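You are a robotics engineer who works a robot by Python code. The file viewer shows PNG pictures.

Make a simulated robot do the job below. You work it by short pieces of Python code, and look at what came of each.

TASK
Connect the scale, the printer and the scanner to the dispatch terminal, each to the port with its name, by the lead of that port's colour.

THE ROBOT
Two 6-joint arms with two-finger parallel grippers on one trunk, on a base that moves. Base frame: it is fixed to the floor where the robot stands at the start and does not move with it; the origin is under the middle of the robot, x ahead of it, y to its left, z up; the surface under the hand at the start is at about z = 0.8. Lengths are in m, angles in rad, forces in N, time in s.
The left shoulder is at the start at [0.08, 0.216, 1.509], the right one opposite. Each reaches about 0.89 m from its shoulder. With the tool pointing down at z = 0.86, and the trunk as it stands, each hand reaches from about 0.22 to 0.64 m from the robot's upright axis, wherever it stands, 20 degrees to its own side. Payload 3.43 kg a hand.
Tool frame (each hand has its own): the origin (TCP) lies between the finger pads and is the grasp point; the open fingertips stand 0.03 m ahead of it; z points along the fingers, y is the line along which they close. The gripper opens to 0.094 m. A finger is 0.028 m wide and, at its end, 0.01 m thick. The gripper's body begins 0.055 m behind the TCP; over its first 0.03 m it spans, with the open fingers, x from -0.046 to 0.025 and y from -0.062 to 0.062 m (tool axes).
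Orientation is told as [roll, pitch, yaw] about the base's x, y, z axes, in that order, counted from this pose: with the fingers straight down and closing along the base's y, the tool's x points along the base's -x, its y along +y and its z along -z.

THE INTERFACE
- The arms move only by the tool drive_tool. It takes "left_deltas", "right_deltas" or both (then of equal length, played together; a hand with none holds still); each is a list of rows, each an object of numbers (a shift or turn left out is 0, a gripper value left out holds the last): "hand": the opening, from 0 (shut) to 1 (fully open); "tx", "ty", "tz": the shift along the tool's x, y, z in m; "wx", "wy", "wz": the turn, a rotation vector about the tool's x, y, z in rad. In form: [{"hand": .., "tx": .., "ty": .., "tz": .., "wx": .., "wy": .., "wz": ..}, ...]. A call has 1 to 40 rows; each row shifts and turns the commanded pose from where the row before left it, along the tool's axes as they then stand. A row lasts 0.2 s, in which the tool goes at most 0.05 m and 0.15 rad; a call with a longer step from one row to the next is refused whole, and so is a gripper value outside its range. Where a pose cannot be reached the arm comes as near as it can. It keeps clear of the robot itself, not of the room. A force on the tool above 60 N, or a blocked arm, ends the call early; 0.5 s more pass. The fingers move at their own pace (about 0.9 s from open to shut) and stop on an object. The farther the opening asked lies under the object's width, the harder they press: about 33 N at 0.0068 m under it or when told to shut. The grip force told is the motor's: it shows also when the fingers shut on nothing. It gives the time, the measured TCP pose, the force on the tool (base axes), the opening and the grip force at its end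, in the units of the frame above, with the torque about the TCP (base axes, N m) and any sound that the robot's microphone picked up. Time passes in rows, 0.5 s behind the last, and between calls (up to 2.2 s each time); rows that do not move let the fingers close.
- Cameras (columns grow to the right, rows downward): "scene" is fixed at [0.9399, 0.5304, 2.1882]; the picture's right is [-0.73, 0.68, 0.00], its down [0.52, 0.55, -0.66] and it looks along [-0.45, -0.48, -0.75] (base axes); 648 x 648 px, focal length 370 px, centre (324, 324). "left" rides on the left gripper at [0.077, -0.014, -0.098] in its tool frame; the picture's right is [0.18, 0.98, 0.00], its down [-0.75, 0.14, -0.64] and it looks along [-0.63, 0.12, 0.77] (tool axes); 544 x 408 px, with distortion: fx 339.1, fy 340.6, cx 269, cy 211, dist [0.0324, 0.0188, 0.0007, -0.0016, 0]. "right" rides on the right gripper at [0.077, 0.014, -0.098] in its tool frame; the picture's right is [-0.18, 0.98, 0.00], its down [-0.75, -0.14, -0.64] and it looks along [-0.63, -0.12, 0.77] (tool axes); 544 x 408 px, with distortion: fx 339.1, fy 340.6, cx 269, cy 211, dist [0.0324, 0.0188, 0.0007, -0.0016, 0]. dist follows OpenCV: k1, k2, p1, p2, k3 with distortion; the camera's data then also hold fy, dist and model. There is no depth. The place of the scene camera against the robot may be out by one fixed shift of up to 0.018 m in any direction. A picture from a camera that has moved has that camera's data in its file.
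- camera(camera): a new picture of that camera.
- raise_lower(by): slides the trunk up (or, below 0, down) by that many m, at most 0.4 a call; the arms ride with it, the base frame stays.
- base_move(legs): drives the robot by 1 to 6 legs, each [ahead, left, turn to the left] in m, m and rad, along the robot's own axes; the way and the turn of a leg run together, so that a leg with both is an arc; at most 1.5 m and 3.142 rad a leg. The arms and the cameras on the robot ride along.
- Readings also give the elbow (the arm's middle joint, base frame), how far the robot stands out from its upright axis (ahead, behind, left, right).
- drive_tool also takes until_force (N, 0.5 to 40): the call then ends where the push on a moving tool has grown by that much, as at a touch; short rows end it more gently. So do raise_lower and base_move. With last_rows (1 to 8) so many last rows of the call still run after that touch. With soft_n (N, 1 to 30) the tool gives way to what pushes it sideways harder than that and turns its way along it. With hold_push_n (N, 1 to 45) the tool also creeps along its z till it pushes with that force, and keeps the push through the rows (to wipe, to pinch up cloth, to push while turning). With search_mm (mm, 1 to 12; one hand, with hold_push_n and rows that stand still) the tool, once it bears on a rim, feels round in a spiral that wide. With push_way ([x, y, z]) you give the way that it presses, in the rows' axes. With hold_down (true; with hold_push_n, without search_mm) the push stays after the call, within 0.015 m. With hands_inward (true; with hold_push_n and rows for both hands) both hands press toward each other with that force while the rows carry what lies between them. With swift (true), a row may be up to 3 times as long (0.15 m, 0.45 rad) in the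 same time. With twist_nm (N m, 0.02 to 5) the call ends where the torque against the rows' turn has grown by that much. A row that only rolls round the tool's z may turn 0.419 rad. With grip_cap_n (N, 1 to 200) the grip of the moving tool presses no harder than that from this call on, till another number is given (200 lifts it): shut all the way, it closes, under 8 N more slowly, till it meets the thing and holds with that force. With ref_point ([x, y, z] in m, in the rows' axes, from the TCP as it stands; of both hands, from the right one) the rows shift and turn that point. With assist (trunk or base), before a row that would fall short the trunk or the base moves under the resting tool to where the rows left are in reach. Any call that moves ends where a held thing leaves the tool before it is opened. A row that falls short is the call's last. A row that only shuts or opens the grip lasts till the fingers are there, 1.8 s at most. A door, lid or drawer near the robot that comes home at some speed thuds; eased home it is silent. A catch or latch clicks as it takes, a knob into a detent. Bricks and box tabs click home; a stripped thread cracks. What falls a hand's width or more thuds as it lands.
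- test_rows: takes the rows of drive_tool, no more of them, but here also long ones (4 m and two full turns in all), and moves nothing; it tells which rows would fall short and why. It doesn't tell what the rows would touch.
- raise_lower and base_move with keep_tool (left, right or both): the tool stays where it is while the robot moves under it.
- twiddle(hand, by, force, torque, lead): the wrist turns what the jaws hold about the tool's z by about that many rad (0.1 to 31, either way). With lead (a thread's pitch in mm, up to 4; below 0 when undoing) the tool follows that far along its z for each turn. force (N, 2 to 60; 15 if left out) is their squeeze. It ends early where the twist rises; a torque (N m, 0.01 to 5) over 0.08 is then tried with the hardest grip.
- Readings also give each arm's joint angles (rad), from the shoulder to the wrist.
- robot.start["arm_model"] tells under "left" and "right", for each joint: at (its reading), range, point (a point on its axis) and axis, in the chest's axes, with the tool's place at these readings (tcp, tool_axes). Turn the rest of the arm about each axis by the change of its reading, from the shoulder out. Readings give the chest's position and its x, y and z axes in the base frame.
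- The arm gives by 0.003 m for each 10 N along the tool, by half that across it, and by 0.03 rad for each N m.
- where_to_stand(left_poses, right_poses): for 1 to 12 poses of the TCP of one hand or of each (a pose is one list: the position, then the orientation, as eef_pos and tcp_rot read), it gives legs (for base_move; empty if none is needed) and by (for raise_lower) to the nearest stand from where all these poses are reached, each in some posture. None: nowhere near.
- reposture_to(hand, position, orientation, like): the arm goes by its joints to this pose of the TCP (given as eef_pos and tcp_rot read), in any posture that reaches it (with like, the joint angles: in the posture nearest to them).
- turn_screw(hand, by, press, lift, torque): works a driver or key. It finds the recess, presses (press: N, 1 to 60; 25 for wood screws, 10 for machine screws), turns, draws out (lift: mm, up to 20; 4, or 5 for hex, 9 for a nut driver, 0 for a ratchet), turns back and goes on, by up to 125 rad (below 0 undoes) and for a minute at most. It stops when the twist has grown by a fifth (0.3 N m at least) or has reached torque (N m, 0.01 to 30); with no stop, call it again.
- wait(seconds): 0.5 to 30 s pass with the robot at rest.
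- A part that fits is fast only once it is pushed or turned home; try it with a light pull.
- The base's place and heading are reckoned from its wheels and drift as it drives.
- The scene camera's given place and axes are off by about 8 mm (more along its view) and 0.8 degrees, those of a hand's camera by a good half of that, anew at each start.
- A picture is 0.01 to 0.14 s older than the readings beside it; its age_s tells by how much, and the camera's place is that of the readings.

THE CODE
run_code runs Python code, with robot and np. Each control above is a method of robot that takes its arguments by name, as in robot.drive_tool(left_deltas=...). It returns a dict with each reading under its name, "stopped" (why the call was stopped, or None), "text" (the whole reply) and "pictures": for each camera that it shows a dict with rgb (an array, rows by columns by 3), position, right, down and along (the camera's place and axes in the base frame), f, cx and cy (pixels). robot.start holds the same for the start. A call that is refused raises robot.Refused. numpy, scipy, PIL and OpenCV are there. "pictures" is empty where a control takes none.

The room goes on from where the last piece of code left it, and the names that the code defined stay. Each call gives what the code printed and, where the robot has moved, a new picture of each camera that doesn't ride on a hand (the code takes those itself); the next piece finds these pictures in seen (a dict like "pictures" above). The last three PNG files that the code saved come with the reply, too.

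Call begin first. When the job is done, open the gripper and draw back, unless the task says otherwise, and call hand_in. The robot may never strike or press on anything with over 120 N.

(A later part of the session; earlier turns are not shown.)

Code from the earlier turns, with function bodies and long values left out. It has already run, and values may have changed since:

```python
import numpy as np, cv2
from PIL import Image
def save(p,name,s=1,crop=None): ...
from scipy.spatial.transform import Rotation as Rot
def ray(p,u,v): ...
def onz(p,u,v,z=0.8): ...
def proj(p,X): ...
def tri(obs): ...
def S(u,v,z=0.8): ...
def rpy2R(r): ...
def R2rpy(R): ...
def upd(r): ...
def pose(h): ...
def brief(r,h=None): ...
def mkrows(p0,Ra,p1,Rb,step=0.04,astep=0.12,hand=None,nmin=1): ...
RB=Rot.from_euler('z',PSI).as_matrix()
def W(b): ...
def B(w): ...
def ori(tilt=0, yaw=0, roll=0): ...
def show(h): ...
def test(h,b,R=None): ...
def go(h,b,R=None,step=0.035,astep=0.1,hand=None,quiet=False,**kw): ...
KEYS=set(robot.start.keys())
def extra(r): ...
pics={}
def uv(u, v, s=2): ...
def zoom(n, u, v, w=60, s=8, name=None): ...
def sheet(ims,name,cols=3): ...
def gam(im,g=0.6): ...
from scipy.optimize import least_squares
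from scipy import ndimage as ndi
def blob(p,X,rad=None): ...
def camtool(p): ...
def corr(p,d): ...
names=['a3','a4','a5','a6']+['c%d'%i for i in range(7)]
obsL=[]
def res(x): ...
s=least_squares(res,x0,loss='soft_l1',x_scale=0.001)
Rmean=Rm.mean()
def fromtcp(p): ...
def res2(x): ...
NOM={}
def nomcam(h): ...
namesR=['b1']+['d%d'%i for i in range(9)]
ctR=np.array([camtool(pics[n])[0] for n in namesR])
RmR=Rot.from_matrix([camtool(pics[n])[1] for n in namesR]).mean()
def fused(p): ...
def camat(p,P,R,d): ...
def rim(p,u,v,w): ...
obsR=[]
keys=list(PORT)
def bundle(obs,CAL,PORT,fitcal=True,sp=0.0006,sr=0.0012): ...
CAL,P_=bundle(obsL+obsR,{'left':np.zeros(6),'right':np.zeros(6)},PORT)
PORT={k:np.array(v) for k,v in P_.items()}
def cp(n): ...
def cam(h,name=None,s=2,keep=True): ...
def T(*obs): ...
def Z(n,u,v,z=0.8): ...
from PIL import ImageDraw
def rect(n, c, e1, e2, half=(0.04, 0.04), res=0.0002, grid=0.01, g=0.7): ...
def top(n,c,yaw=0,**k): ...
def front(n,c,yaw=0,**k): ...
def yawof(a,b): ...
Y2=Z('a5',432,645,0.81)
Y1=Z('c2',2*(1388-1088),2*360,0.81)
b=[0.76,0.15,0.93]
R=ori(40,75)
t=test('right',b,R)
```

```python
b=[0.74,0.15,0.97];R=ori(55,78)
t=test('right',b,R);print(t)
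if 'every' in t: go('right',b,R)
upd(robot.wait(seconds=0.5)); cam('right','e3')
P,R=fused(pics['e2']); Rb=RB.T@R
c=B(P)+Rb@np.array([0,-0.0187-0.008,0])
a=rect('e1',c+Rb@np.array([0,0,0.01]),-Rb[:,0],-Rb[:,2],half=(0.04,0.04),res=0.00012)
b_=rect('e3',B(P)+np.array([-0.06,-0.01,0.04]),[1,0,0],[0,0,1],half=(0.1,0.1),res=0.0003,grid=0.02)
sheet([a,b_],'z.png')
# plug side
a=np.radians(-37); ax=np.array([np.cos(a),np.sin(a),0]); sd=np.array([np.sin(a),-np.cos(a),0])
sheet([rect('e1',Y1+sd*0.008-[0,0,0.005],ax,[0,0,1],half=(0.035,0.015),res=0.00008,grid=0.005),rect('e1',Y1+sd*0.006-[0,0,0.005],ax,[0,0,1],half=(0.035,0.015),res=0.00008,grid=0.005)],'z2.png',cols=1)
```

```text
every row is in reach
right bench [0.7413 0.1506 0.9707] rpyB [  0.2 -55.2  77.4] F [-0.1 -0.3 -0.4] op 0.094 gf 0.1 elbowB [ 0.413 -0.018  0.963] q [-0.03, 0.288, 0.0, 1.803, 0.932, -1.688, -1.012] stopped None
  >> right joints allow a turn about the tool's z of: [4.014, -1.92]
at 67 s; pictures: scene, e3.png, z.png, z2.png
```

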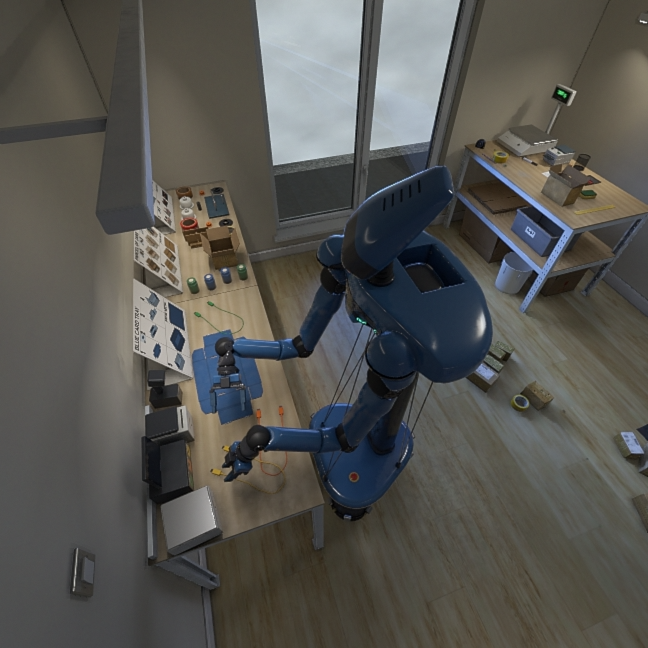

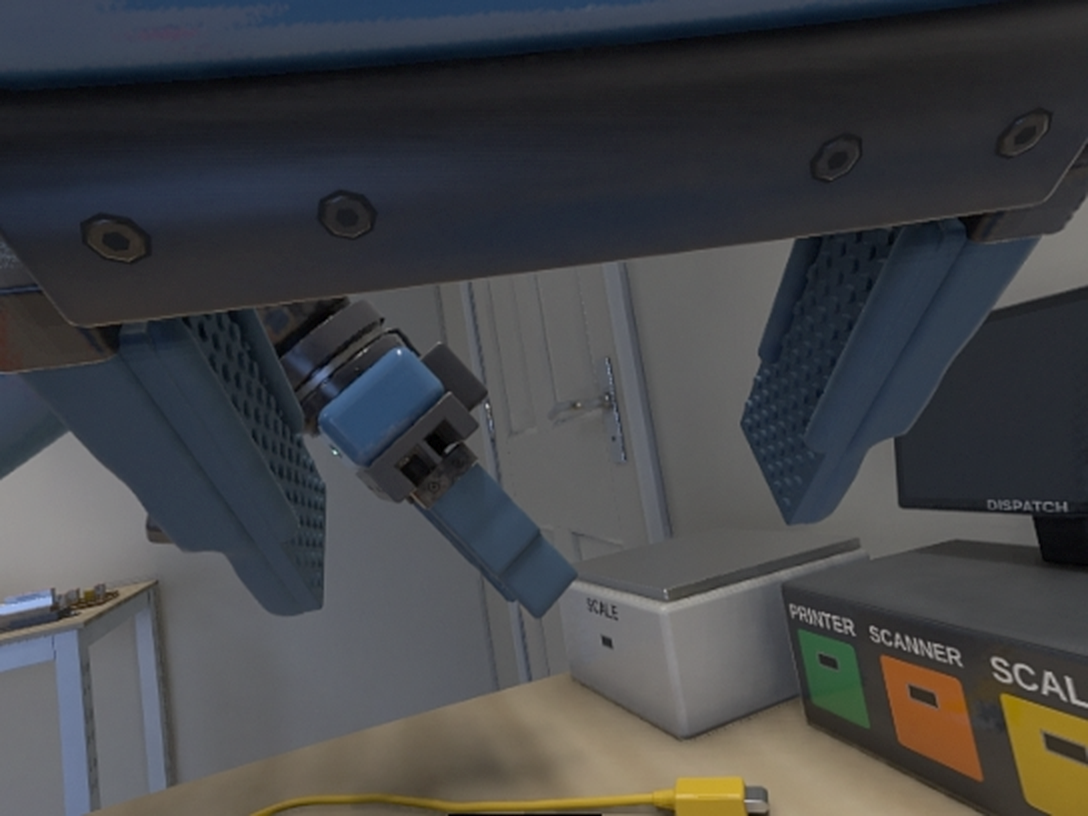

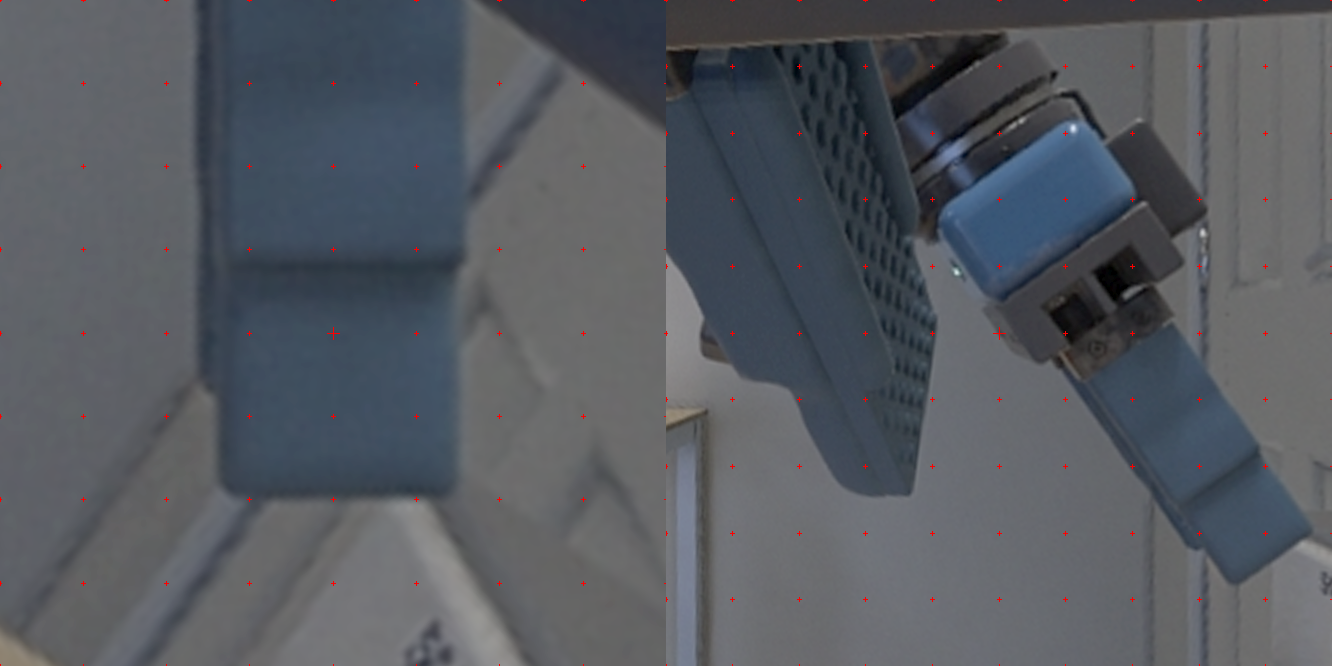

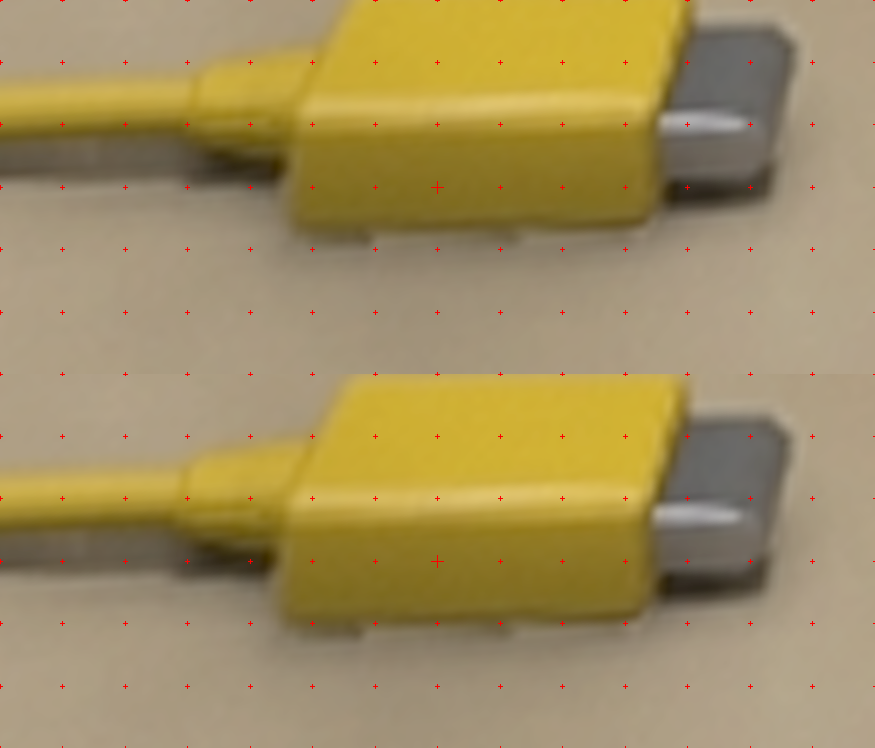

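```python
from scipy.spatial import ConvexHull
def colmap(rgb,col):
    f=cv2.GaussianBlur(rgb.astype(np.float32),(0,0),0.4); r,g,b=f[...,0],f[...,1],f[...,2]; s=r+g+b+10
    if col=='yellow': return np.minimum((g-b)/s/0.19,(g/(r+1)-0.55)/0.1)
    if col=='orange': return (r-g)/s/0.17
    if col=='green': return (g-r)/s/0.08
def contour(p,col,c,rad):
    U=4; x0=int(max(0,c[0]-rad));y0=int(max(0,c[1]-rad))
    m=colmap(p['rgb'],col)[y0:int(c[1]+rad),x0:int(c[0]+rad)]
    mu=cv2.resize(m,None,fx=U,fy=U,interpolation=cv2.INTER_LINEAR)>1
    cs,_=cv2.findContours(mu.astype(np.uint8),cv2.RETR_EXTERNAL,cv2.CHAIN_APPROX_NONE)
    k=max(cs,key=cv2.contourArea)[::4,0].astype(float)
    k=k[(k[:,0]>1)&(k[:,1]>1)&(k[:,0]<mu.shape[1]-2)&(k[:,1]<mu.shape[0]-2)]
    return (k+0.5)/U-0.5+[x0,y0]
SPH=np.array([[i,j,k] for i in(-1,0,1) for j in(-1,0,1) for k in(-1,0,1) if (i,j,k)!=(0,0,0)],float); SPH/=np.linalg.norm(SPH,axis=1)[:,None]
CORN=np.array([[i,j,k] for i in(-1,1) for j in(-1,1) for k in(-1,1)],float)
DIM=np.array([0.030,0.016,0.010])
def boxpts(dim,r=0.0015): return ((CORN*(dim/2-r))[:,None]+SPH[None]*r).reshape(-1,3)
def plugR(yaw,pitch=0,roll=0): return Rot.from_euler('ZYX',[yaw,-pitch,roll],degrees=True).as_matrix()
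def sdist(pts,uvs):
    eq=ConvexHull(uvs).equations; return (pts@eq[:,:2].T+eq[:,2]).max(1)
def PB(p,X): return proj(p,np.atleast_2d(X)@RB.T)
def fitplug(ns,col,c,yaw,free=(0,1,3),z=None,dim=None,verbose=True):
    x=np.array([c[0],c[1],c[2] if z is None else z,yaw,0,0,*(DIM if dim is None else dim)],float); free=list(free)
    cams=[cp(n) for n in ns]
    cont=[contour(p,col,PB(p,x[:3])[0],339/np.linalg.norm(W(x[:3])-p['position'])*0.028) for p in cams]
    for it,th in enumerate([12,6,3,2]):
        R=plugR(*x[3:6]); sel=[]
        for p,k in zip(cams,cont):
            d=sdist(k,PB(p,x[:3]+boxpts(x[6:])@R.T))
            tail=PB(p,x[:3]+np.array([[a,j*0.0042,l*0.0042] for a in(-0.015,-0.06) for j in(-1,1) for l in(-1,1)])@R.T)
            sel.append(k[(np.abs(d)<th)&(sdist(k,tail)>0)])
        def res(y):
            xx=x.copy(); xx[free]=y; R=plugR(*xx[3:6]); P=xx[:3]+boxpts(xx[6:])@R.T
            return np.concatenate([sdist(k,PB(p,P)) for p,k in zip(cams,sel)])
        sc_=np.array([.001]*3+[1]*3+[.001]*3)[free]
        s=least_squares(res,x[free],loss='soft_l1',f_scale=0.5,x_scale=sc_,diff_step=None); x[free]=s.x
    if verbose: print('plug',x,'rms',np.std(res(s.x)).round(2),[len(k) for k in sel])
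    return x
def overlay(n,x,w=90,s=5,extra_pts=None,cen=None):
    p=cp(n); R=plugR(*x[3:6]); c=PB(p,x[:3] if cen is None else cen)[0]
    x0,y0=int(c[0]-w/2),int(c[1]-w/2)
    im=gam(Image.fromarray(p['rgb']).crop((x0,y0,x0+w,y0+w)).resize((w*s,w*s),Image.BICUBIC),0.7); d=ImageDraw.Draw(im)
    def box(cn,dim,colr):
        q=(PB(p,x[:3]+(cn+CORN*dim/2)@R.T)-[x0,y0]+0.5)*s
        for i in range(8):
            for j in range(i):
                if np.abs(CORN[i]-CORN[j]).sum()==2: d.line([*q[i],*q[j]],fill=colr)
    box(np.zeros(3),x[6:9],(255,0,255)); box(np.array([x[6]/2+0.0045,0,0]),np.array([0.009,0.012,0.0045]),(0,255,255))
    if extra_pts is not None:
        for q in (PB(p,extra_pts)-[x0,y0]+0.5)*s: d.ellipse([q[0]-2,q[1]-2,q[0]+2,q[1]+2],fill=(255,0,0))
    return im.rotate(180)
n2=['a5','c3','c0','e1','c4','e2'];n1=['c2','c3','c1','e1','d2']
x2=fitplug(n2,'yellow',Y2,-35,free=(0,1,2,3,4,6,7,8),z=0.805)
x1=fitplug(n1,'yellow',Y1,-37,free=(0,1,2,3,4,6,7,8),z=0.805)
sheet([overlay(n,x2) for n in n2[:4]]+[overlay(n,x1) for n in n1[:4]],'z.png',cols=4)
print('printer top',T(('a6',455,240),('a3',905,517)), 'scale top',T(('a3',372,543),('e2',551,446)))
```

```text
plug [  0.8426   0.3168   0.8042 -35.2322   0.7714   0.       0.0295   0.0163
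   0.0105] rms 0.7 [143, 102, 146, 78, 94, 103]
plug [  0.7898   0.2435   0.8053 -36.574   -0.0805   0.       0.0291   0.0163
   0.0103] rms 0.49 [134, 116, 139, 99, 139]
printer top (array([0.9127, 0.1669, 0.8975]), [0.0017, 0.0017]) scale top (array([0.8713, 0.3822, 0.8759]), [0.0005, 0.0005])
at 67 s; pictures: z.png
```

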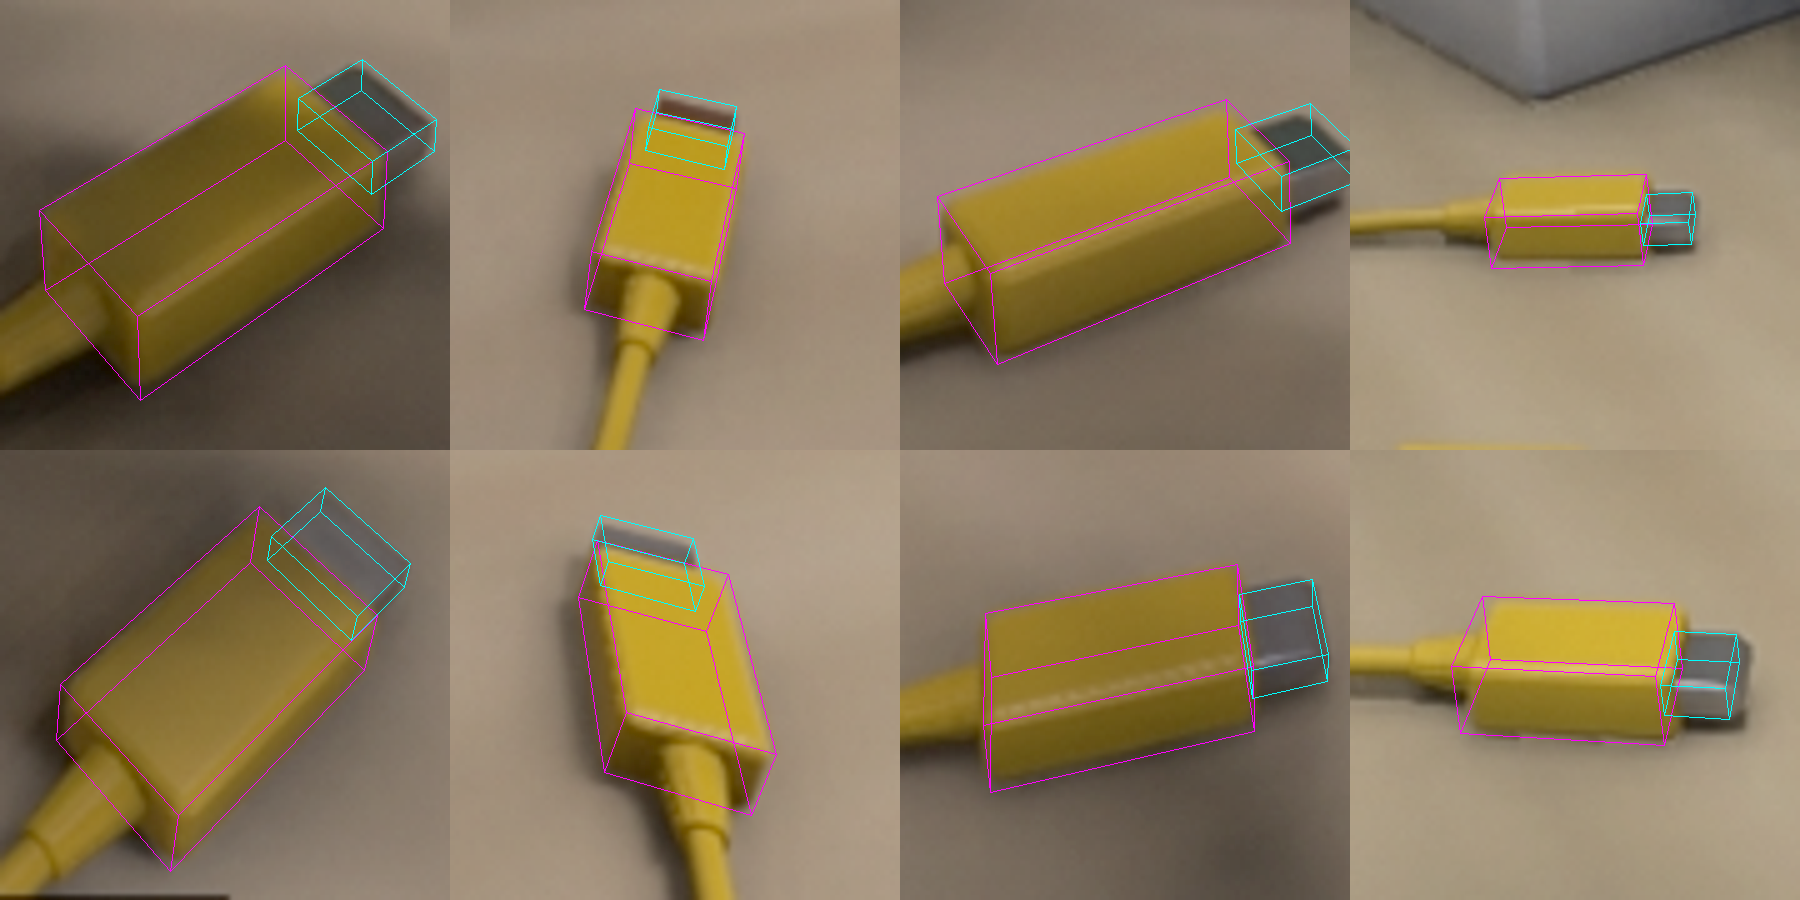

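```python
DIM=np.array([0.029,0.016,0.010]); TILT=20
def axv(yaw): a=np.radians(yaw); return np.array([np.cos(a),np.sin(a),0])
def fpose(h):
    P,R=fused(cam(h)); return P,R
def go(h,b,R=None,step=0.035,astep=0.1,hand=None,quiet=False,settle=1,**kw):
    p0,Ra=fpose(h); R=Ra if R is None else R
    rows=mkrows(p0,Ra,W(b),R,step,astep,hand)+[{'tx':0.0}]*settle
    assert len(rows)<=40
    r=upd(robot.drive_tool(**{h+'_deltas':rows},**kw))
    if not quiet: show(h)
    extra(r); return r
def rel(h,db,n=1,hand=None,quiet=False,settle=1,**kw):
    p0,Ra=pose(h)
    rows=mkrows(p0,Ra,p0+W(db),Ra,0.035,0.1,hand,nmin=n)+[{'tx':0.0}]*settle
    r=upd(robot.drive_tool(**{h+'_deltas':rows},**kw))
    if not quiet: show(h)
    extra(r); return r
def extra(r):
    for ln in r['text'].split('\n'):
        if ln.split(':')[0] not in KEYS and not ln.startswith('at ') and 'joints allow' not in ln: print('  >>',ln)
def graspTCP(x,dz=0): return np.array([x[0],x[1],0.8338+dz])-0.0124*axv(x[3])
go('right',[0.76,0.05,0.93],ori(35,40))
go('left',graspTCP(x2,0.025),ori(TILT,x2[3]),hand=0.42)
cam('left','g1')
xa=fitplug(['g1'],'yellow',x2,x2[3],z=0.805)
sheet([overlay('g1',xa)],'z.png')
P,R=fused(pics['g1']); print(B(P),graspTCP(xa))
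```

```text
right bench [0.7605 0.0491 0.9325] rpyB [ -0.3 -35.   40.5] F [ 0.  -0.3 -0.4] op 0.094 gf 0.1 elbowB [ 0.389 -0.024  0.952] q [-0.002, 0.213, 0.0, 1.95, 0.38, -1.663, -0.576] stopped None
left bench [0.8336 0.3219 0.86  ] rpyB [ -0.1 -20.1 -35.5] F [ 0.7 -0.6 -1. ] op 0.0393 gf 0.0 elbowB [0.465 0.389 0.988] q [-0.082, 0.445, 0.0, 1.445, 0.175, -1.585, -0.499] stopped None
plug [  0.843    0.3163   0.805  -36.3276   0.       0.       0.029    0.016
   0.01  ] rms 0.67 [140]
[0.8335 0.3217 0.8597] [0.833  0.3237 0.8338]
at 71 s; pictures: scene, g1.png, z.png
```

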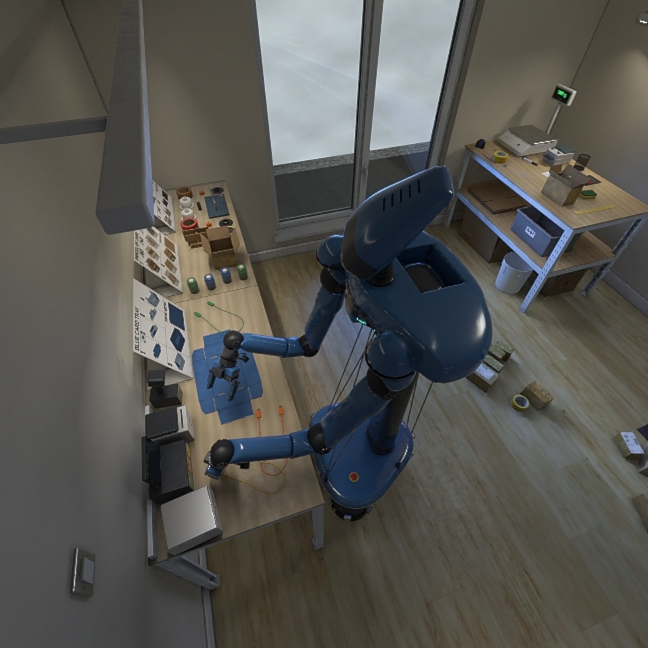

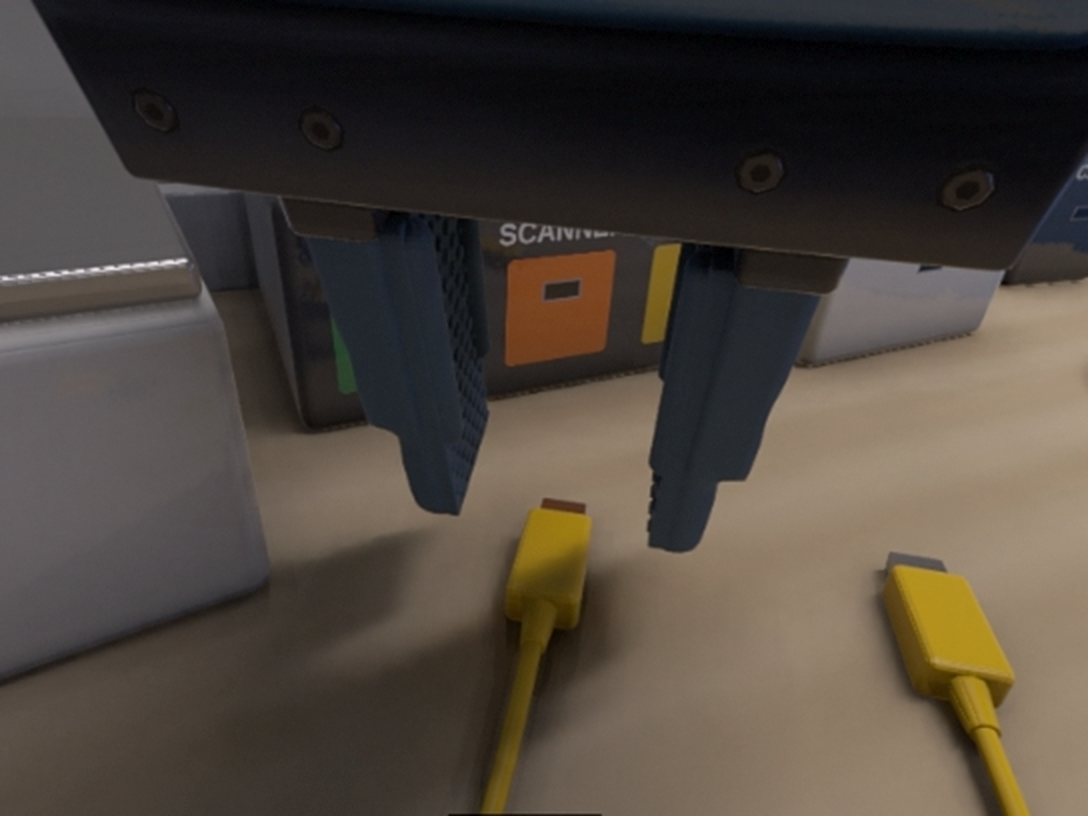

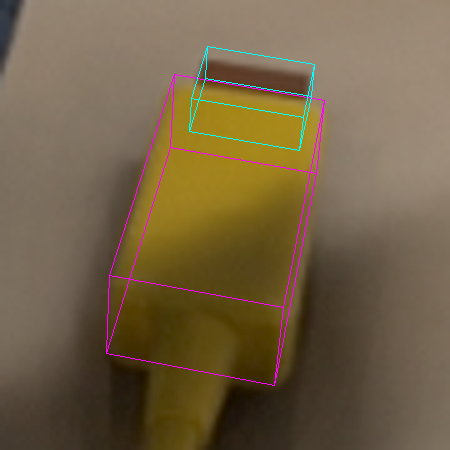

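```python
rel('left',[-0.0007,0.0015,-0.021],n=2)
r=rel('left',[0,0,-0.009],n=9,settle=0,until_force=2.5)
cam('left','g2'); P,R=fused(pics['g2']); print(B(P))
```

```text
left bench [0.8325 0.3234 0.8398] rpyB [ -0.1 -20.1 -35.5] F [0.3 0.7 0.5] op 0.0393 gf 0.0 elbowB [0.46  0.391 0.986] q [-0.079, 0.429, 0.0, 1.403, 0.176, -1.531, -0.511] stopped None
left bench [0.8336 0.3238 0.8329] rpyB [  0.1 -20.1 -35.5] F [-0.4  0.3  2.1] op 0.0393 gf 0.0 elbowB [0.46  0.391 0.986] q [-0.08, 0.429, 0.0, 1.382, 0.175, -1.508, -0.515] stopped stopped in row 9 (left hand): the force on the tool changed by as much as was asked; the commanded pose now lies on the row's line, as far along as the tool got
  >> stopped in row 9 (left hand): the force on the tool changed by as much as was asked; the commanded pose now lies on the row's line, as far along as the tool got
[0.8327 0.3235 0.8327]
at 74 s; pictures: scene, g2.png
```

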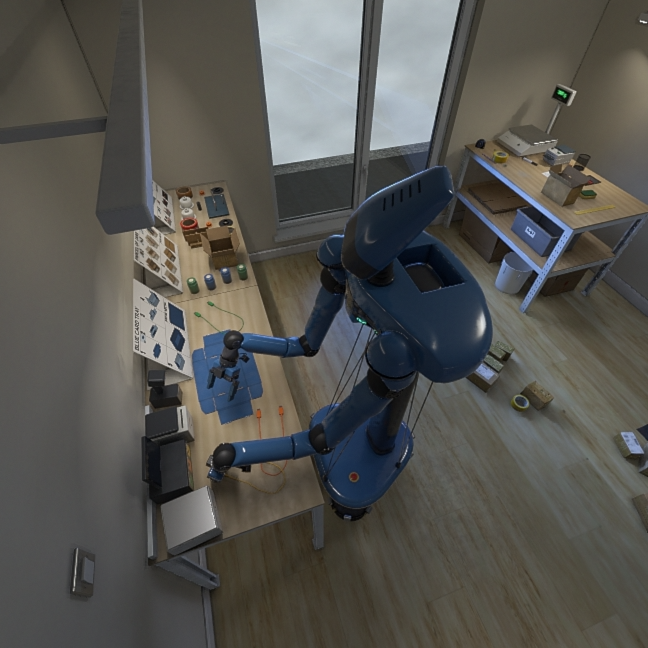

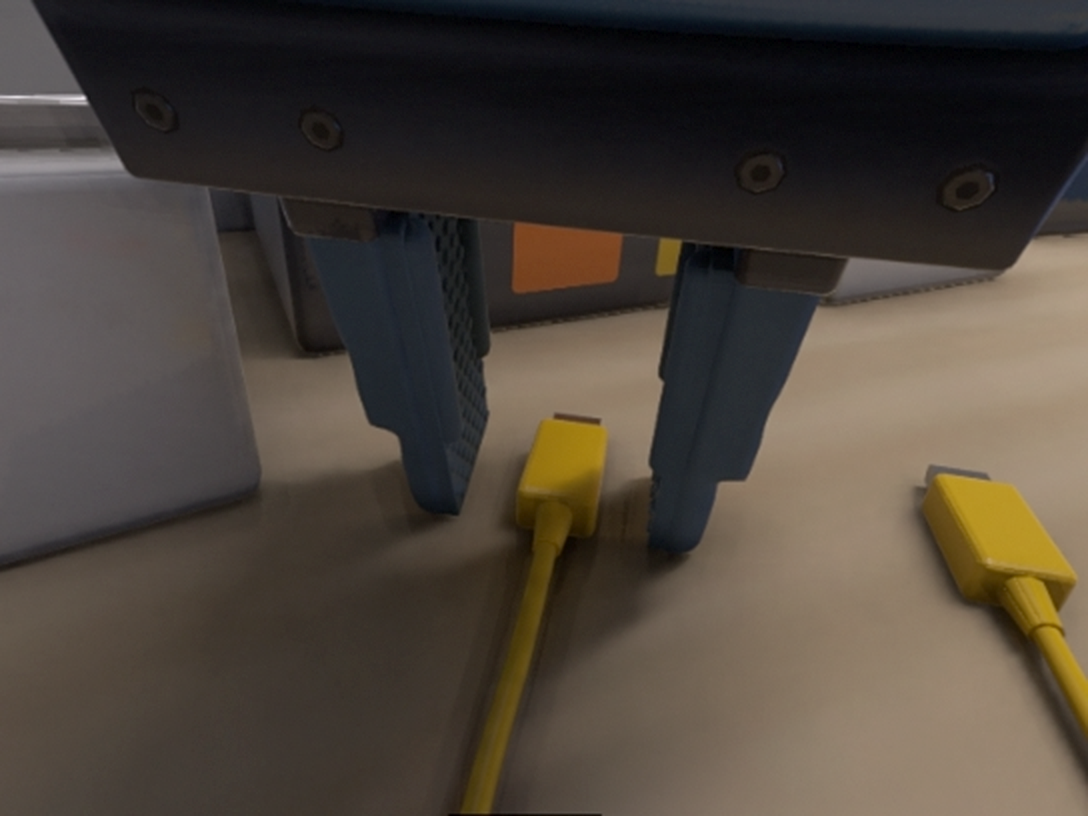

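```python
def grip(h,v,n=3,**kw):
    r=upd(robot.drive_tool(**{h+'_deltas':[{'hand':v}]*n},**kw)); show(h); extra(r); return r
rel('left',[0,0,0.0011])
grip('left',0.0)
pics['g3']=cam('left')
rel('left',[-0.005,0.003,0.04],n=4)
cam('left','g4')
def inhand(n,x):
    P,R=fused(pics[n]); Rb=RB.T@R
    return Rb.T@(x[:3]-B(P)),Rb.T@plugR(*x[3:6])
def fromhand(P,R,t,Rp):
    Rb=RB.T@R; e=Rot.from_matrix(Rb@Rp).as_euler('ZYX',degrees=True)
    return np.array([*(B(P)+Rb@t),e[0],-e[1],e[2],*DIM])
xg=fitplug(['g2'],'yellow',x2,x2[3],z=0.805)
t,Rp=inhand('g3',xg); print(t)
x4=fromhand(*fused(pics['g4']),t,Rp)
sheet([overlay('g2',xg),overlay('g3',xg),overlay('g4',x4)],'z.png')
```

```text
left bench [0.8336 0.3239 0.8332] rpyB [ -0.1 -20.  -35.3] F [-0.7  0.1  0.8] op 0.0393 gf 0.0 elbowB [0.46  0.391 0.986] q [-0.08, 0.429, 0.0, 1.384, 0.175, -1.511, -0.515] stopped None
left bench [0.8332 0.3238 0.8332] rpyB [ -0.1 -20.1 -35.4] F [ 0.4 -0.1  1.8] op 0.016 gf 33.1 elbowB [0.46  0.391 0.985] q [-0.079, 0.429, 0.0, 1.389, 0.176, -1.513, -0.515] stopped None
  >> left_mean force: [0.1, -0.17, 0.56]
  >> right_mean force: [-0.1, 0.26, -0.01]
left bench [0.8287 0.3271 0.8742] rpyB [ -0.1 -20.  -35.4] F [ 0.   0.4 -0.2] op 0.016 gf 33.1 elbowB [0.463 0.393 0.987] q [-0.073, 0.438, 0.0, 1.501, 0.178, -1.634, -0.499] stopped None
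plug [  0.843    0.3162   0.805  -37.3694   0.       0.       0.029    0.016
   0.01  ] rms 0.66 [140]
[-0.0027  0.0003  0.0305]
at 77 s; pictures: scene, g4.png, z.png
```

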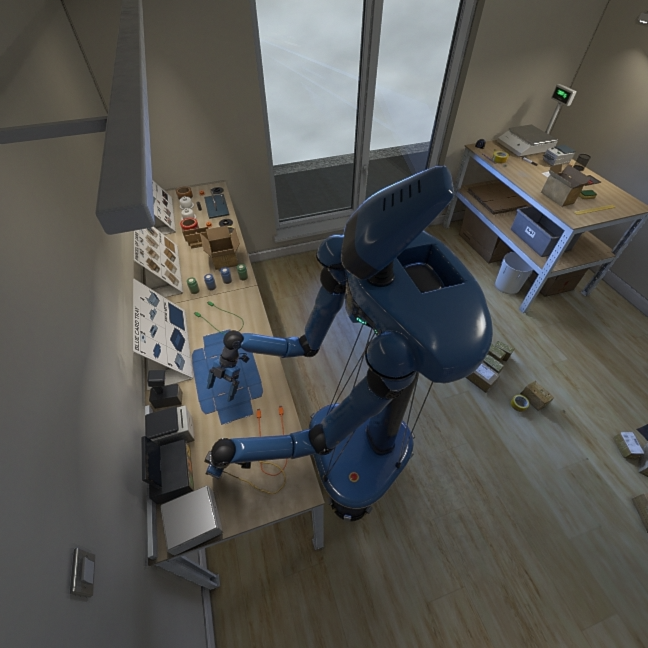

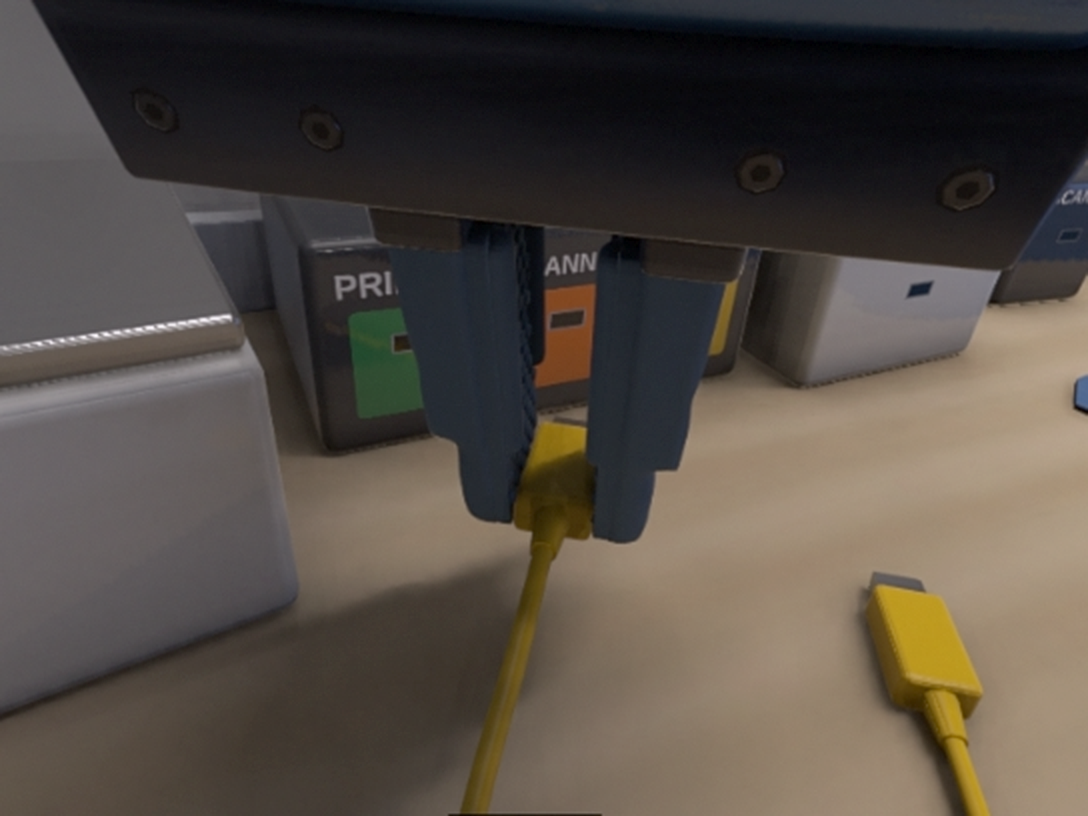

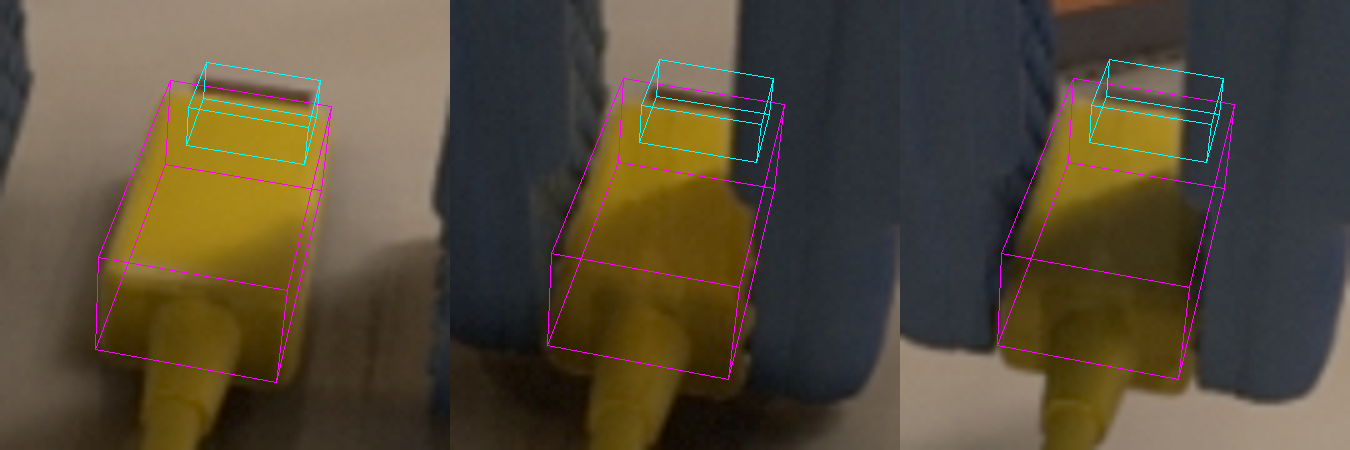

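```python
YAW=dict(green=0,orange=0,yellow=0,scale=6.0,printer=0.2,scanner=-10.7)
HT={'left':np.array([-0.002,0.0,0.0305])}
def tcp_for(h,port,gap,R):
    c=PORT[port]-axv(YAW[port])*(0.0145+0.009+gap)
    return c-(RB.T@R)@HT[h]
R=ori(TILT,YAW['scale'])
go('left',[0.79,0.36,0.875],ori(TILT,-15),step=0.015)
go('left',tcp_for('left','scale',0.028,R),R,step=0.015)
cam('left','h1')
go('left',tcp_for('left','scale',0.010,R),R,step=0.01)
for b,Rr in [([0.76,0.18,0.91],ori(35,65)),([0.78,0.30,0.875],ori(35,72))]:
    t=test('right',b,Rr); print(t)
    if 'every' in t: go('right',b,Rr)
cam('left','h2');cam('right','h3');
```

```text
left bench [0.7886 0.3608 0.8748] rpyB [ -0.2 -20.2 -14.6] F [-0.2  0.7  0. ] op 0.016 gf 33.2 elbowB [0.419 0.399 0.963] q [-0.058, 0.302, 0.0, 1.712, 0.068, -1.669, -0.171] stopped None
left bench [0.7923 0.4406 0.8678] rpyB [ -0.1 -20.2   5.7] F [ 0.4  0.3 -0.6] op 0.016 gf 32.7 elbowB [0.419 0.417 0.963] q [0.068, 0.298, 0.0, 1.693, -0.01, -1.641, 0.035] stopped None
left bench [0.8105 0.4449 0.8689] rpyB [  0.3 -19.7   6. ] F [-0.2  0.2  0.1] op 0.016 gf 33.2 elbowB [0.434 0.418 0.971] q [0.068, 0.354, 0.0, 1.62, -0.017, -1.628, 0.04] stopped None
every row is in reach
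right bench [0.7622 0.1778 0.9097] rpyB [ -0.3 -34.8  65.1] F [-0.1  0.3 -0.6] op 0.094 gf 0.1 elbowB [0.418 0.009 0.966] q [-0.223, 0.319, 0.0, 1.721, 0.471, -1.632, -0.792] stopped None
every row is in reach
right bench [0.7803 0.2998 0.8753] rpyB [  0.3 -35.2  71.7] F [ 0.3 -0.1 -0.5] op 0.094 gf 0.0 elbowB [0.458 0.059 0.994] q [-0.428, 0.48, 0.0, 1.36, 0.45, -1.417, -0.81] stopped None
at 84 s; pictures: scene, h1.png, h2.png, h3.png
```

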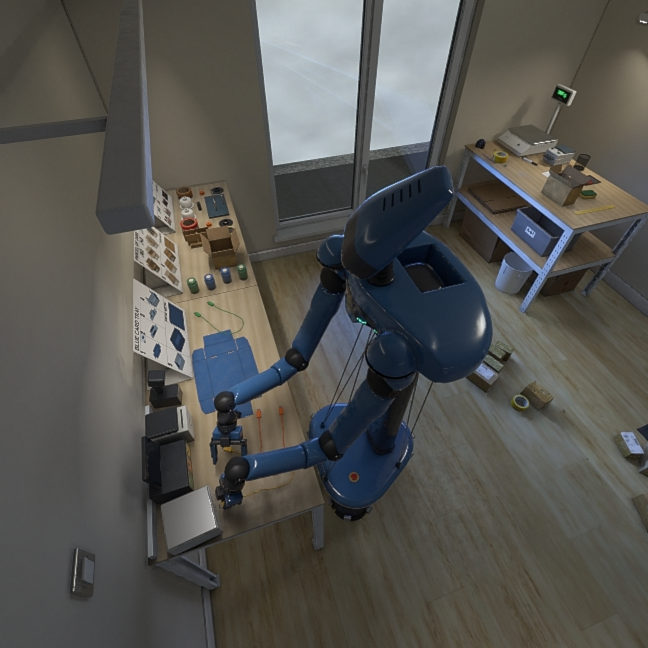

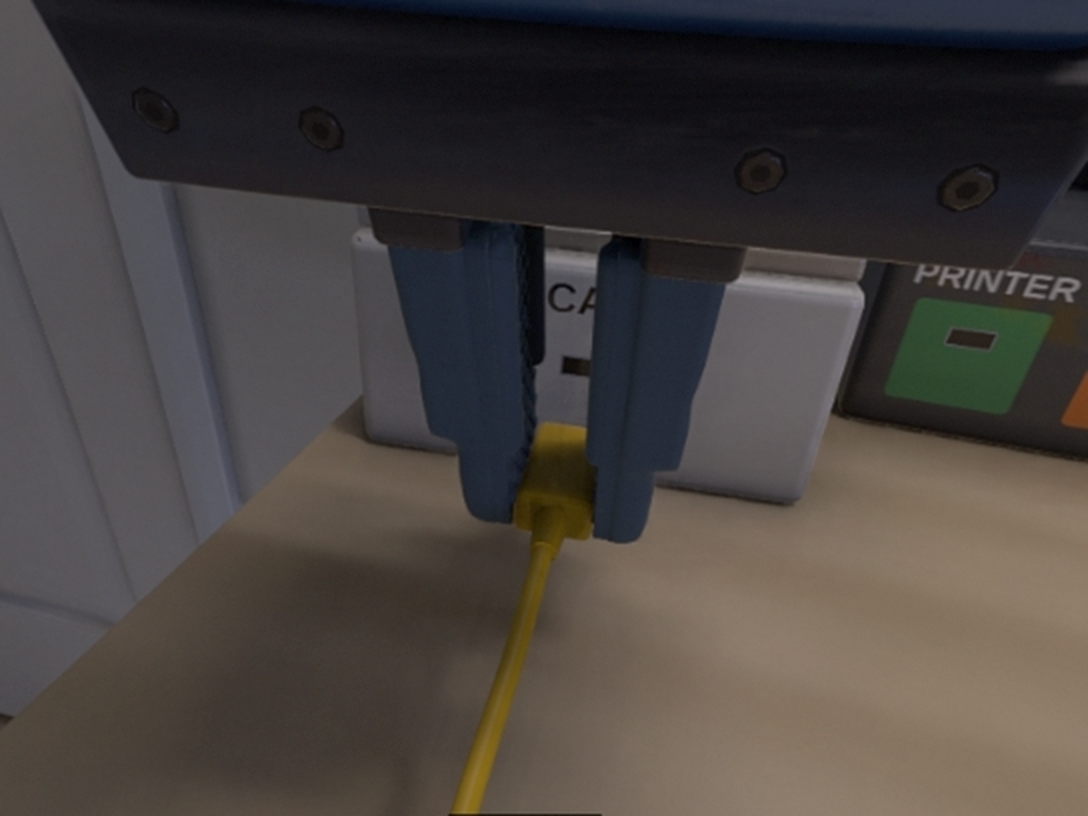

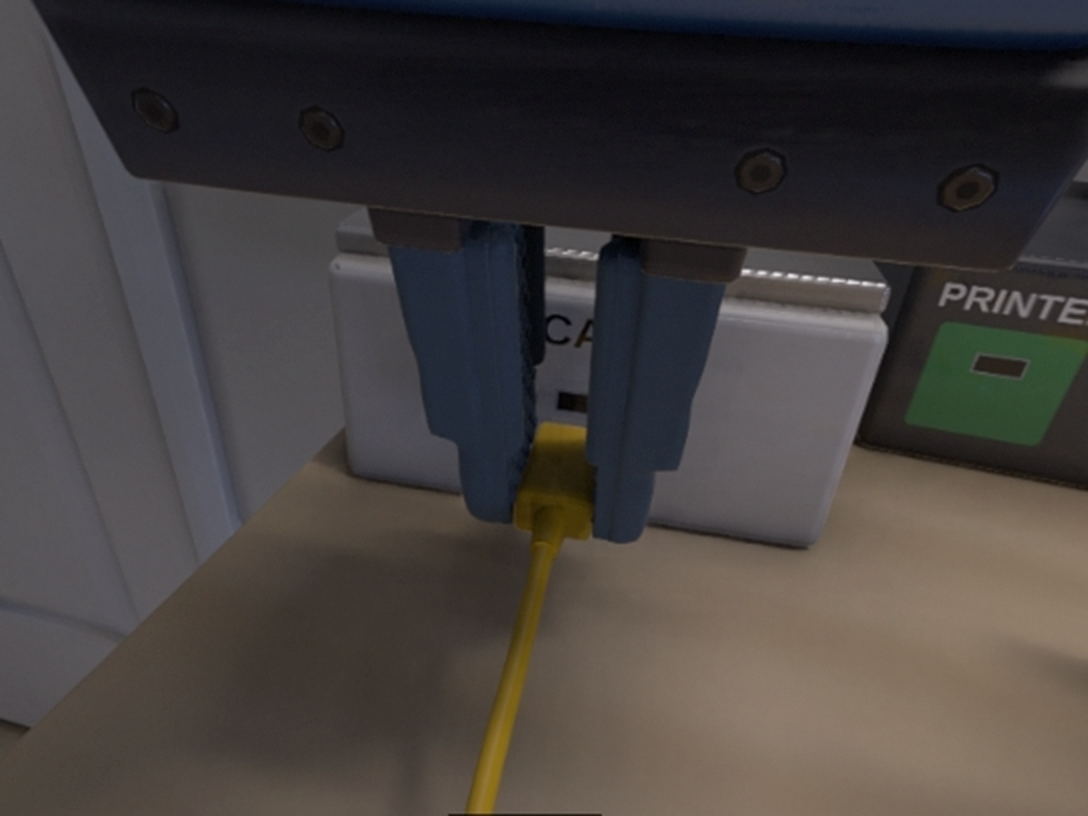

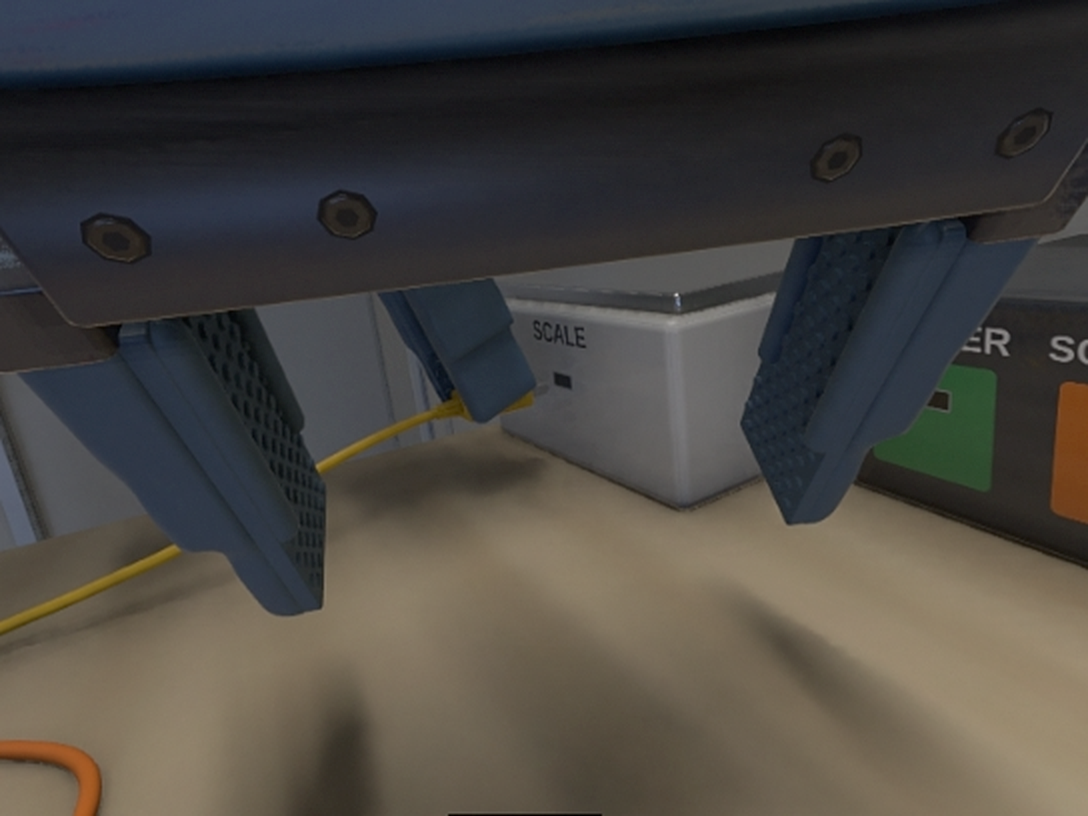

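```python
RP0=(RB.T@ori(TILT,0)).T   # plug axes in tool frame
def held(n):
    h=pics[n]['h']; return fromhand(*fused(pics[n]),HT[h],RP0)
def portpts(k):
    a=np.radians(YAW[k]); s_=np.array([np.sin(a),-np.cos(a),0])
    return np.array([PORT[k]+i*s_*0.0065+j*np.array([0,0,0.0028]) for i,j in[(-1,-1),(-1,1),(1,1),(1,-1),(0,0)]])
def check(nown,nside,k):
    x=held(nown); tip=x[:3]+plugR(*x[3:6])[:,0]*0.0235
    e=plugR(YAW[k]).T@(tip-PORT[k]); print('tip-port (along,left,up) mm',(e*1000).round(1),'ypr',x[3:6].round(1))
    ims=[overlay(nown,x,w=90,s=7,extra_pts=portpts(k),cen=tip-axv(YAW[k])*0.012)]
    if nside:
        ims.append(overlay(nside,x,w=70,s=9,extra_pts=portpts(k),cen=tip-axv(YAW[k])*0.008))
        a=np.radians(YAW[k]); ims.append(rect(nside,PORT[k]-axv(YAW[k])*0.02,axv(YAW[k])*(1 if pics[nside]['h']=='right' else -1),[0,0,1],half=(0.0378,0.0378),res=0.00012,grid=0.005))
    sheet(ims,'z.png')
check('h2','h3','scale')
```

```text
tip-port (along,left,up) mm [-9.2 -0.   0.5] ypr [ 6.1 -0.3  0.2]
at 84 s; pictures: z.png
```

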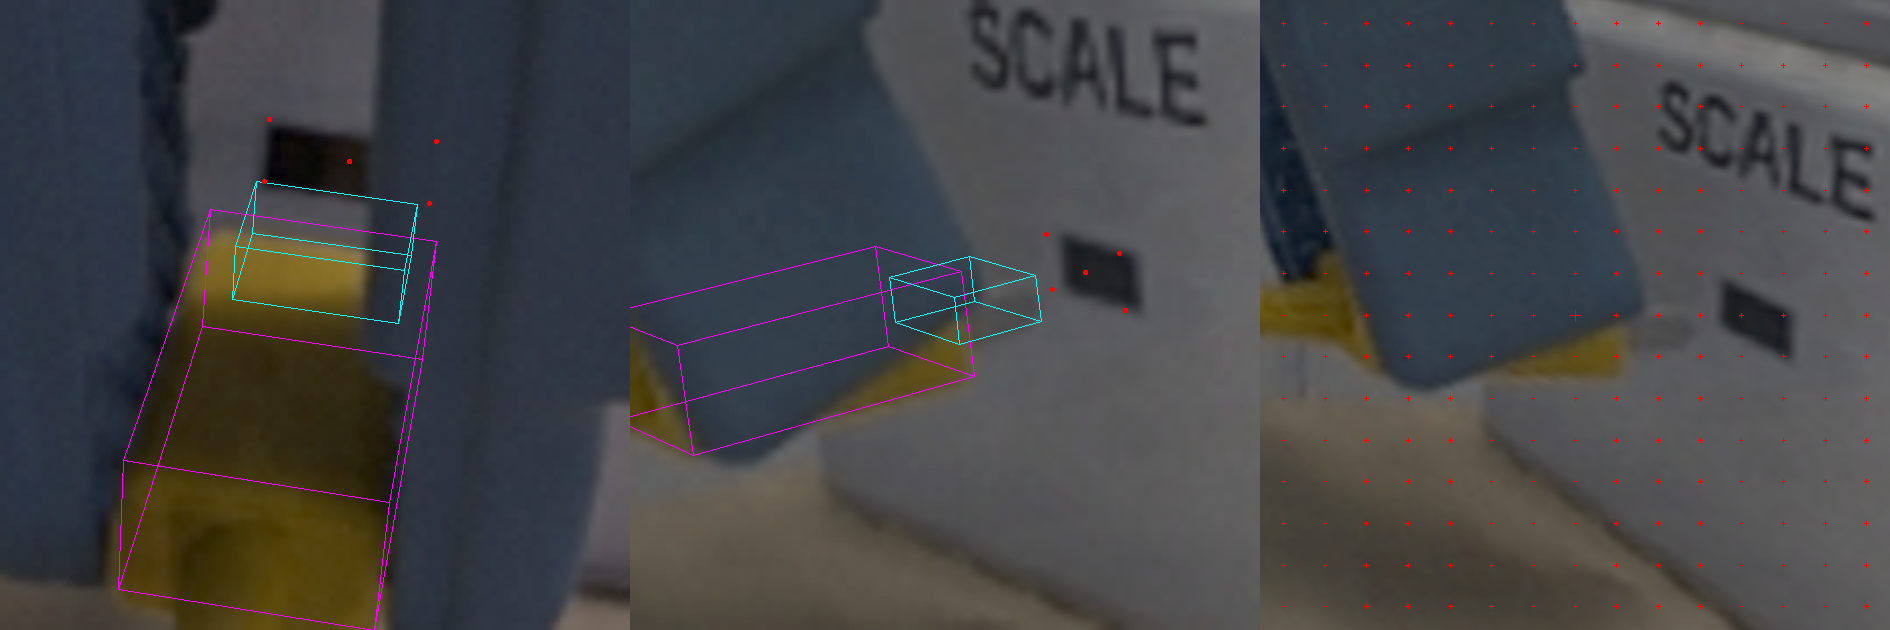

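```python
def meanF(r,h):
    return B(r[h+'_mean force']) if h+'_mean force' in r else B(r[h+'_force'])
def creep(h,k,total,stepmm=1.0,fmax=8):
    a=axv(YAW[k]); Rk=plugR(YAW[k]); done=0
    while done<total-1e-9:
        p0,Ra=pose(h); t=Ra.T@W(a*stepmm/1000)
        rows=[dict(tx=float(t[0]),ty=float(t[1]),tz=float(t[2]))]+[{'tx':0.0}]*3
        r=upd(robot.drive_tool(**{h+'_deltas':rows})); done+=stepmm
        F=Rk.T@meanF(r,h); P,R=fpose(h); x=fromhand(P,R,HT[h],RP0); tip=x[:3]+plugR(*x[3:6])[:,0]*0.0235
        snd=[ln for ln in r['text'].split('\n') if ln.split(':')[0] not in KEYS and not ln.startswith('at ') and 'joints allow' not in ln and 'mean force' not in ln]
        print('%.1f'%done,'tip',(Rk.T@(tip-PORT[k])*1000).round(1),'F',F.round(1),'op',r[h+'_opening'],r['stopped'],snd)
        if np.linalg.norm(F)>fmax or r['stopped']: break
    return r
rel('left',axv(6)*0.007,n=3)
creep('left','scale',10,1.0,5)
cam('left','h4',keep=False);cam('right','h5',keep=False); check('h4','h5','scale')
```

```text
left bench [0.8178 0.4459 0.8685] rpyB [  0.2 -19.7   6. ] F [ 0.3 -0.6  0. ] op 0.0159 gf 33.3 elbowB [0.444 0.418 0.975] q [0.07, 0.372, 0.0, 1.588, -0.017, -1.616, 0.038] stopped None
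1.0 tip [-1.3  1.3  1.9] F [-0.1 -0.  -0.4] op 0.0159 None []
2.0 tip [-0.   1.5  1.3] F [ 0.6 -0.2 -0.1] op 0.0159 None []
3.0 tip [1.1 0.8 1.2] F [ 0.1  0.  -0.9] op 0.0159 None []
4.0 tip [1.2 0.9 1.3] F [-0.6 -0.4 -1.7] op 0.0159 None []
5.0 tip [3.4 1.  0.6] F [-1.7 -0.8 -1.9] op 0.0159 None []
6.0 tip [2.6 0.5 0.5] F [-3.4 -1.1 -1.9] op 0.0159 None []
7.0 tip [2.6 0.5 0.5] F [-3.6 -1.3 -1.8] op 0.0159 None []
8.0 tip [4.  0.2 0.7] F [-4.7 -1.2 -1.6] op 0.0159 None []
tip-port (along,left,up) mm [4.  0.2 0.7] ypr [ 6.  -0.7  0.1]
at 92 s; pictures: scene, z.png
```

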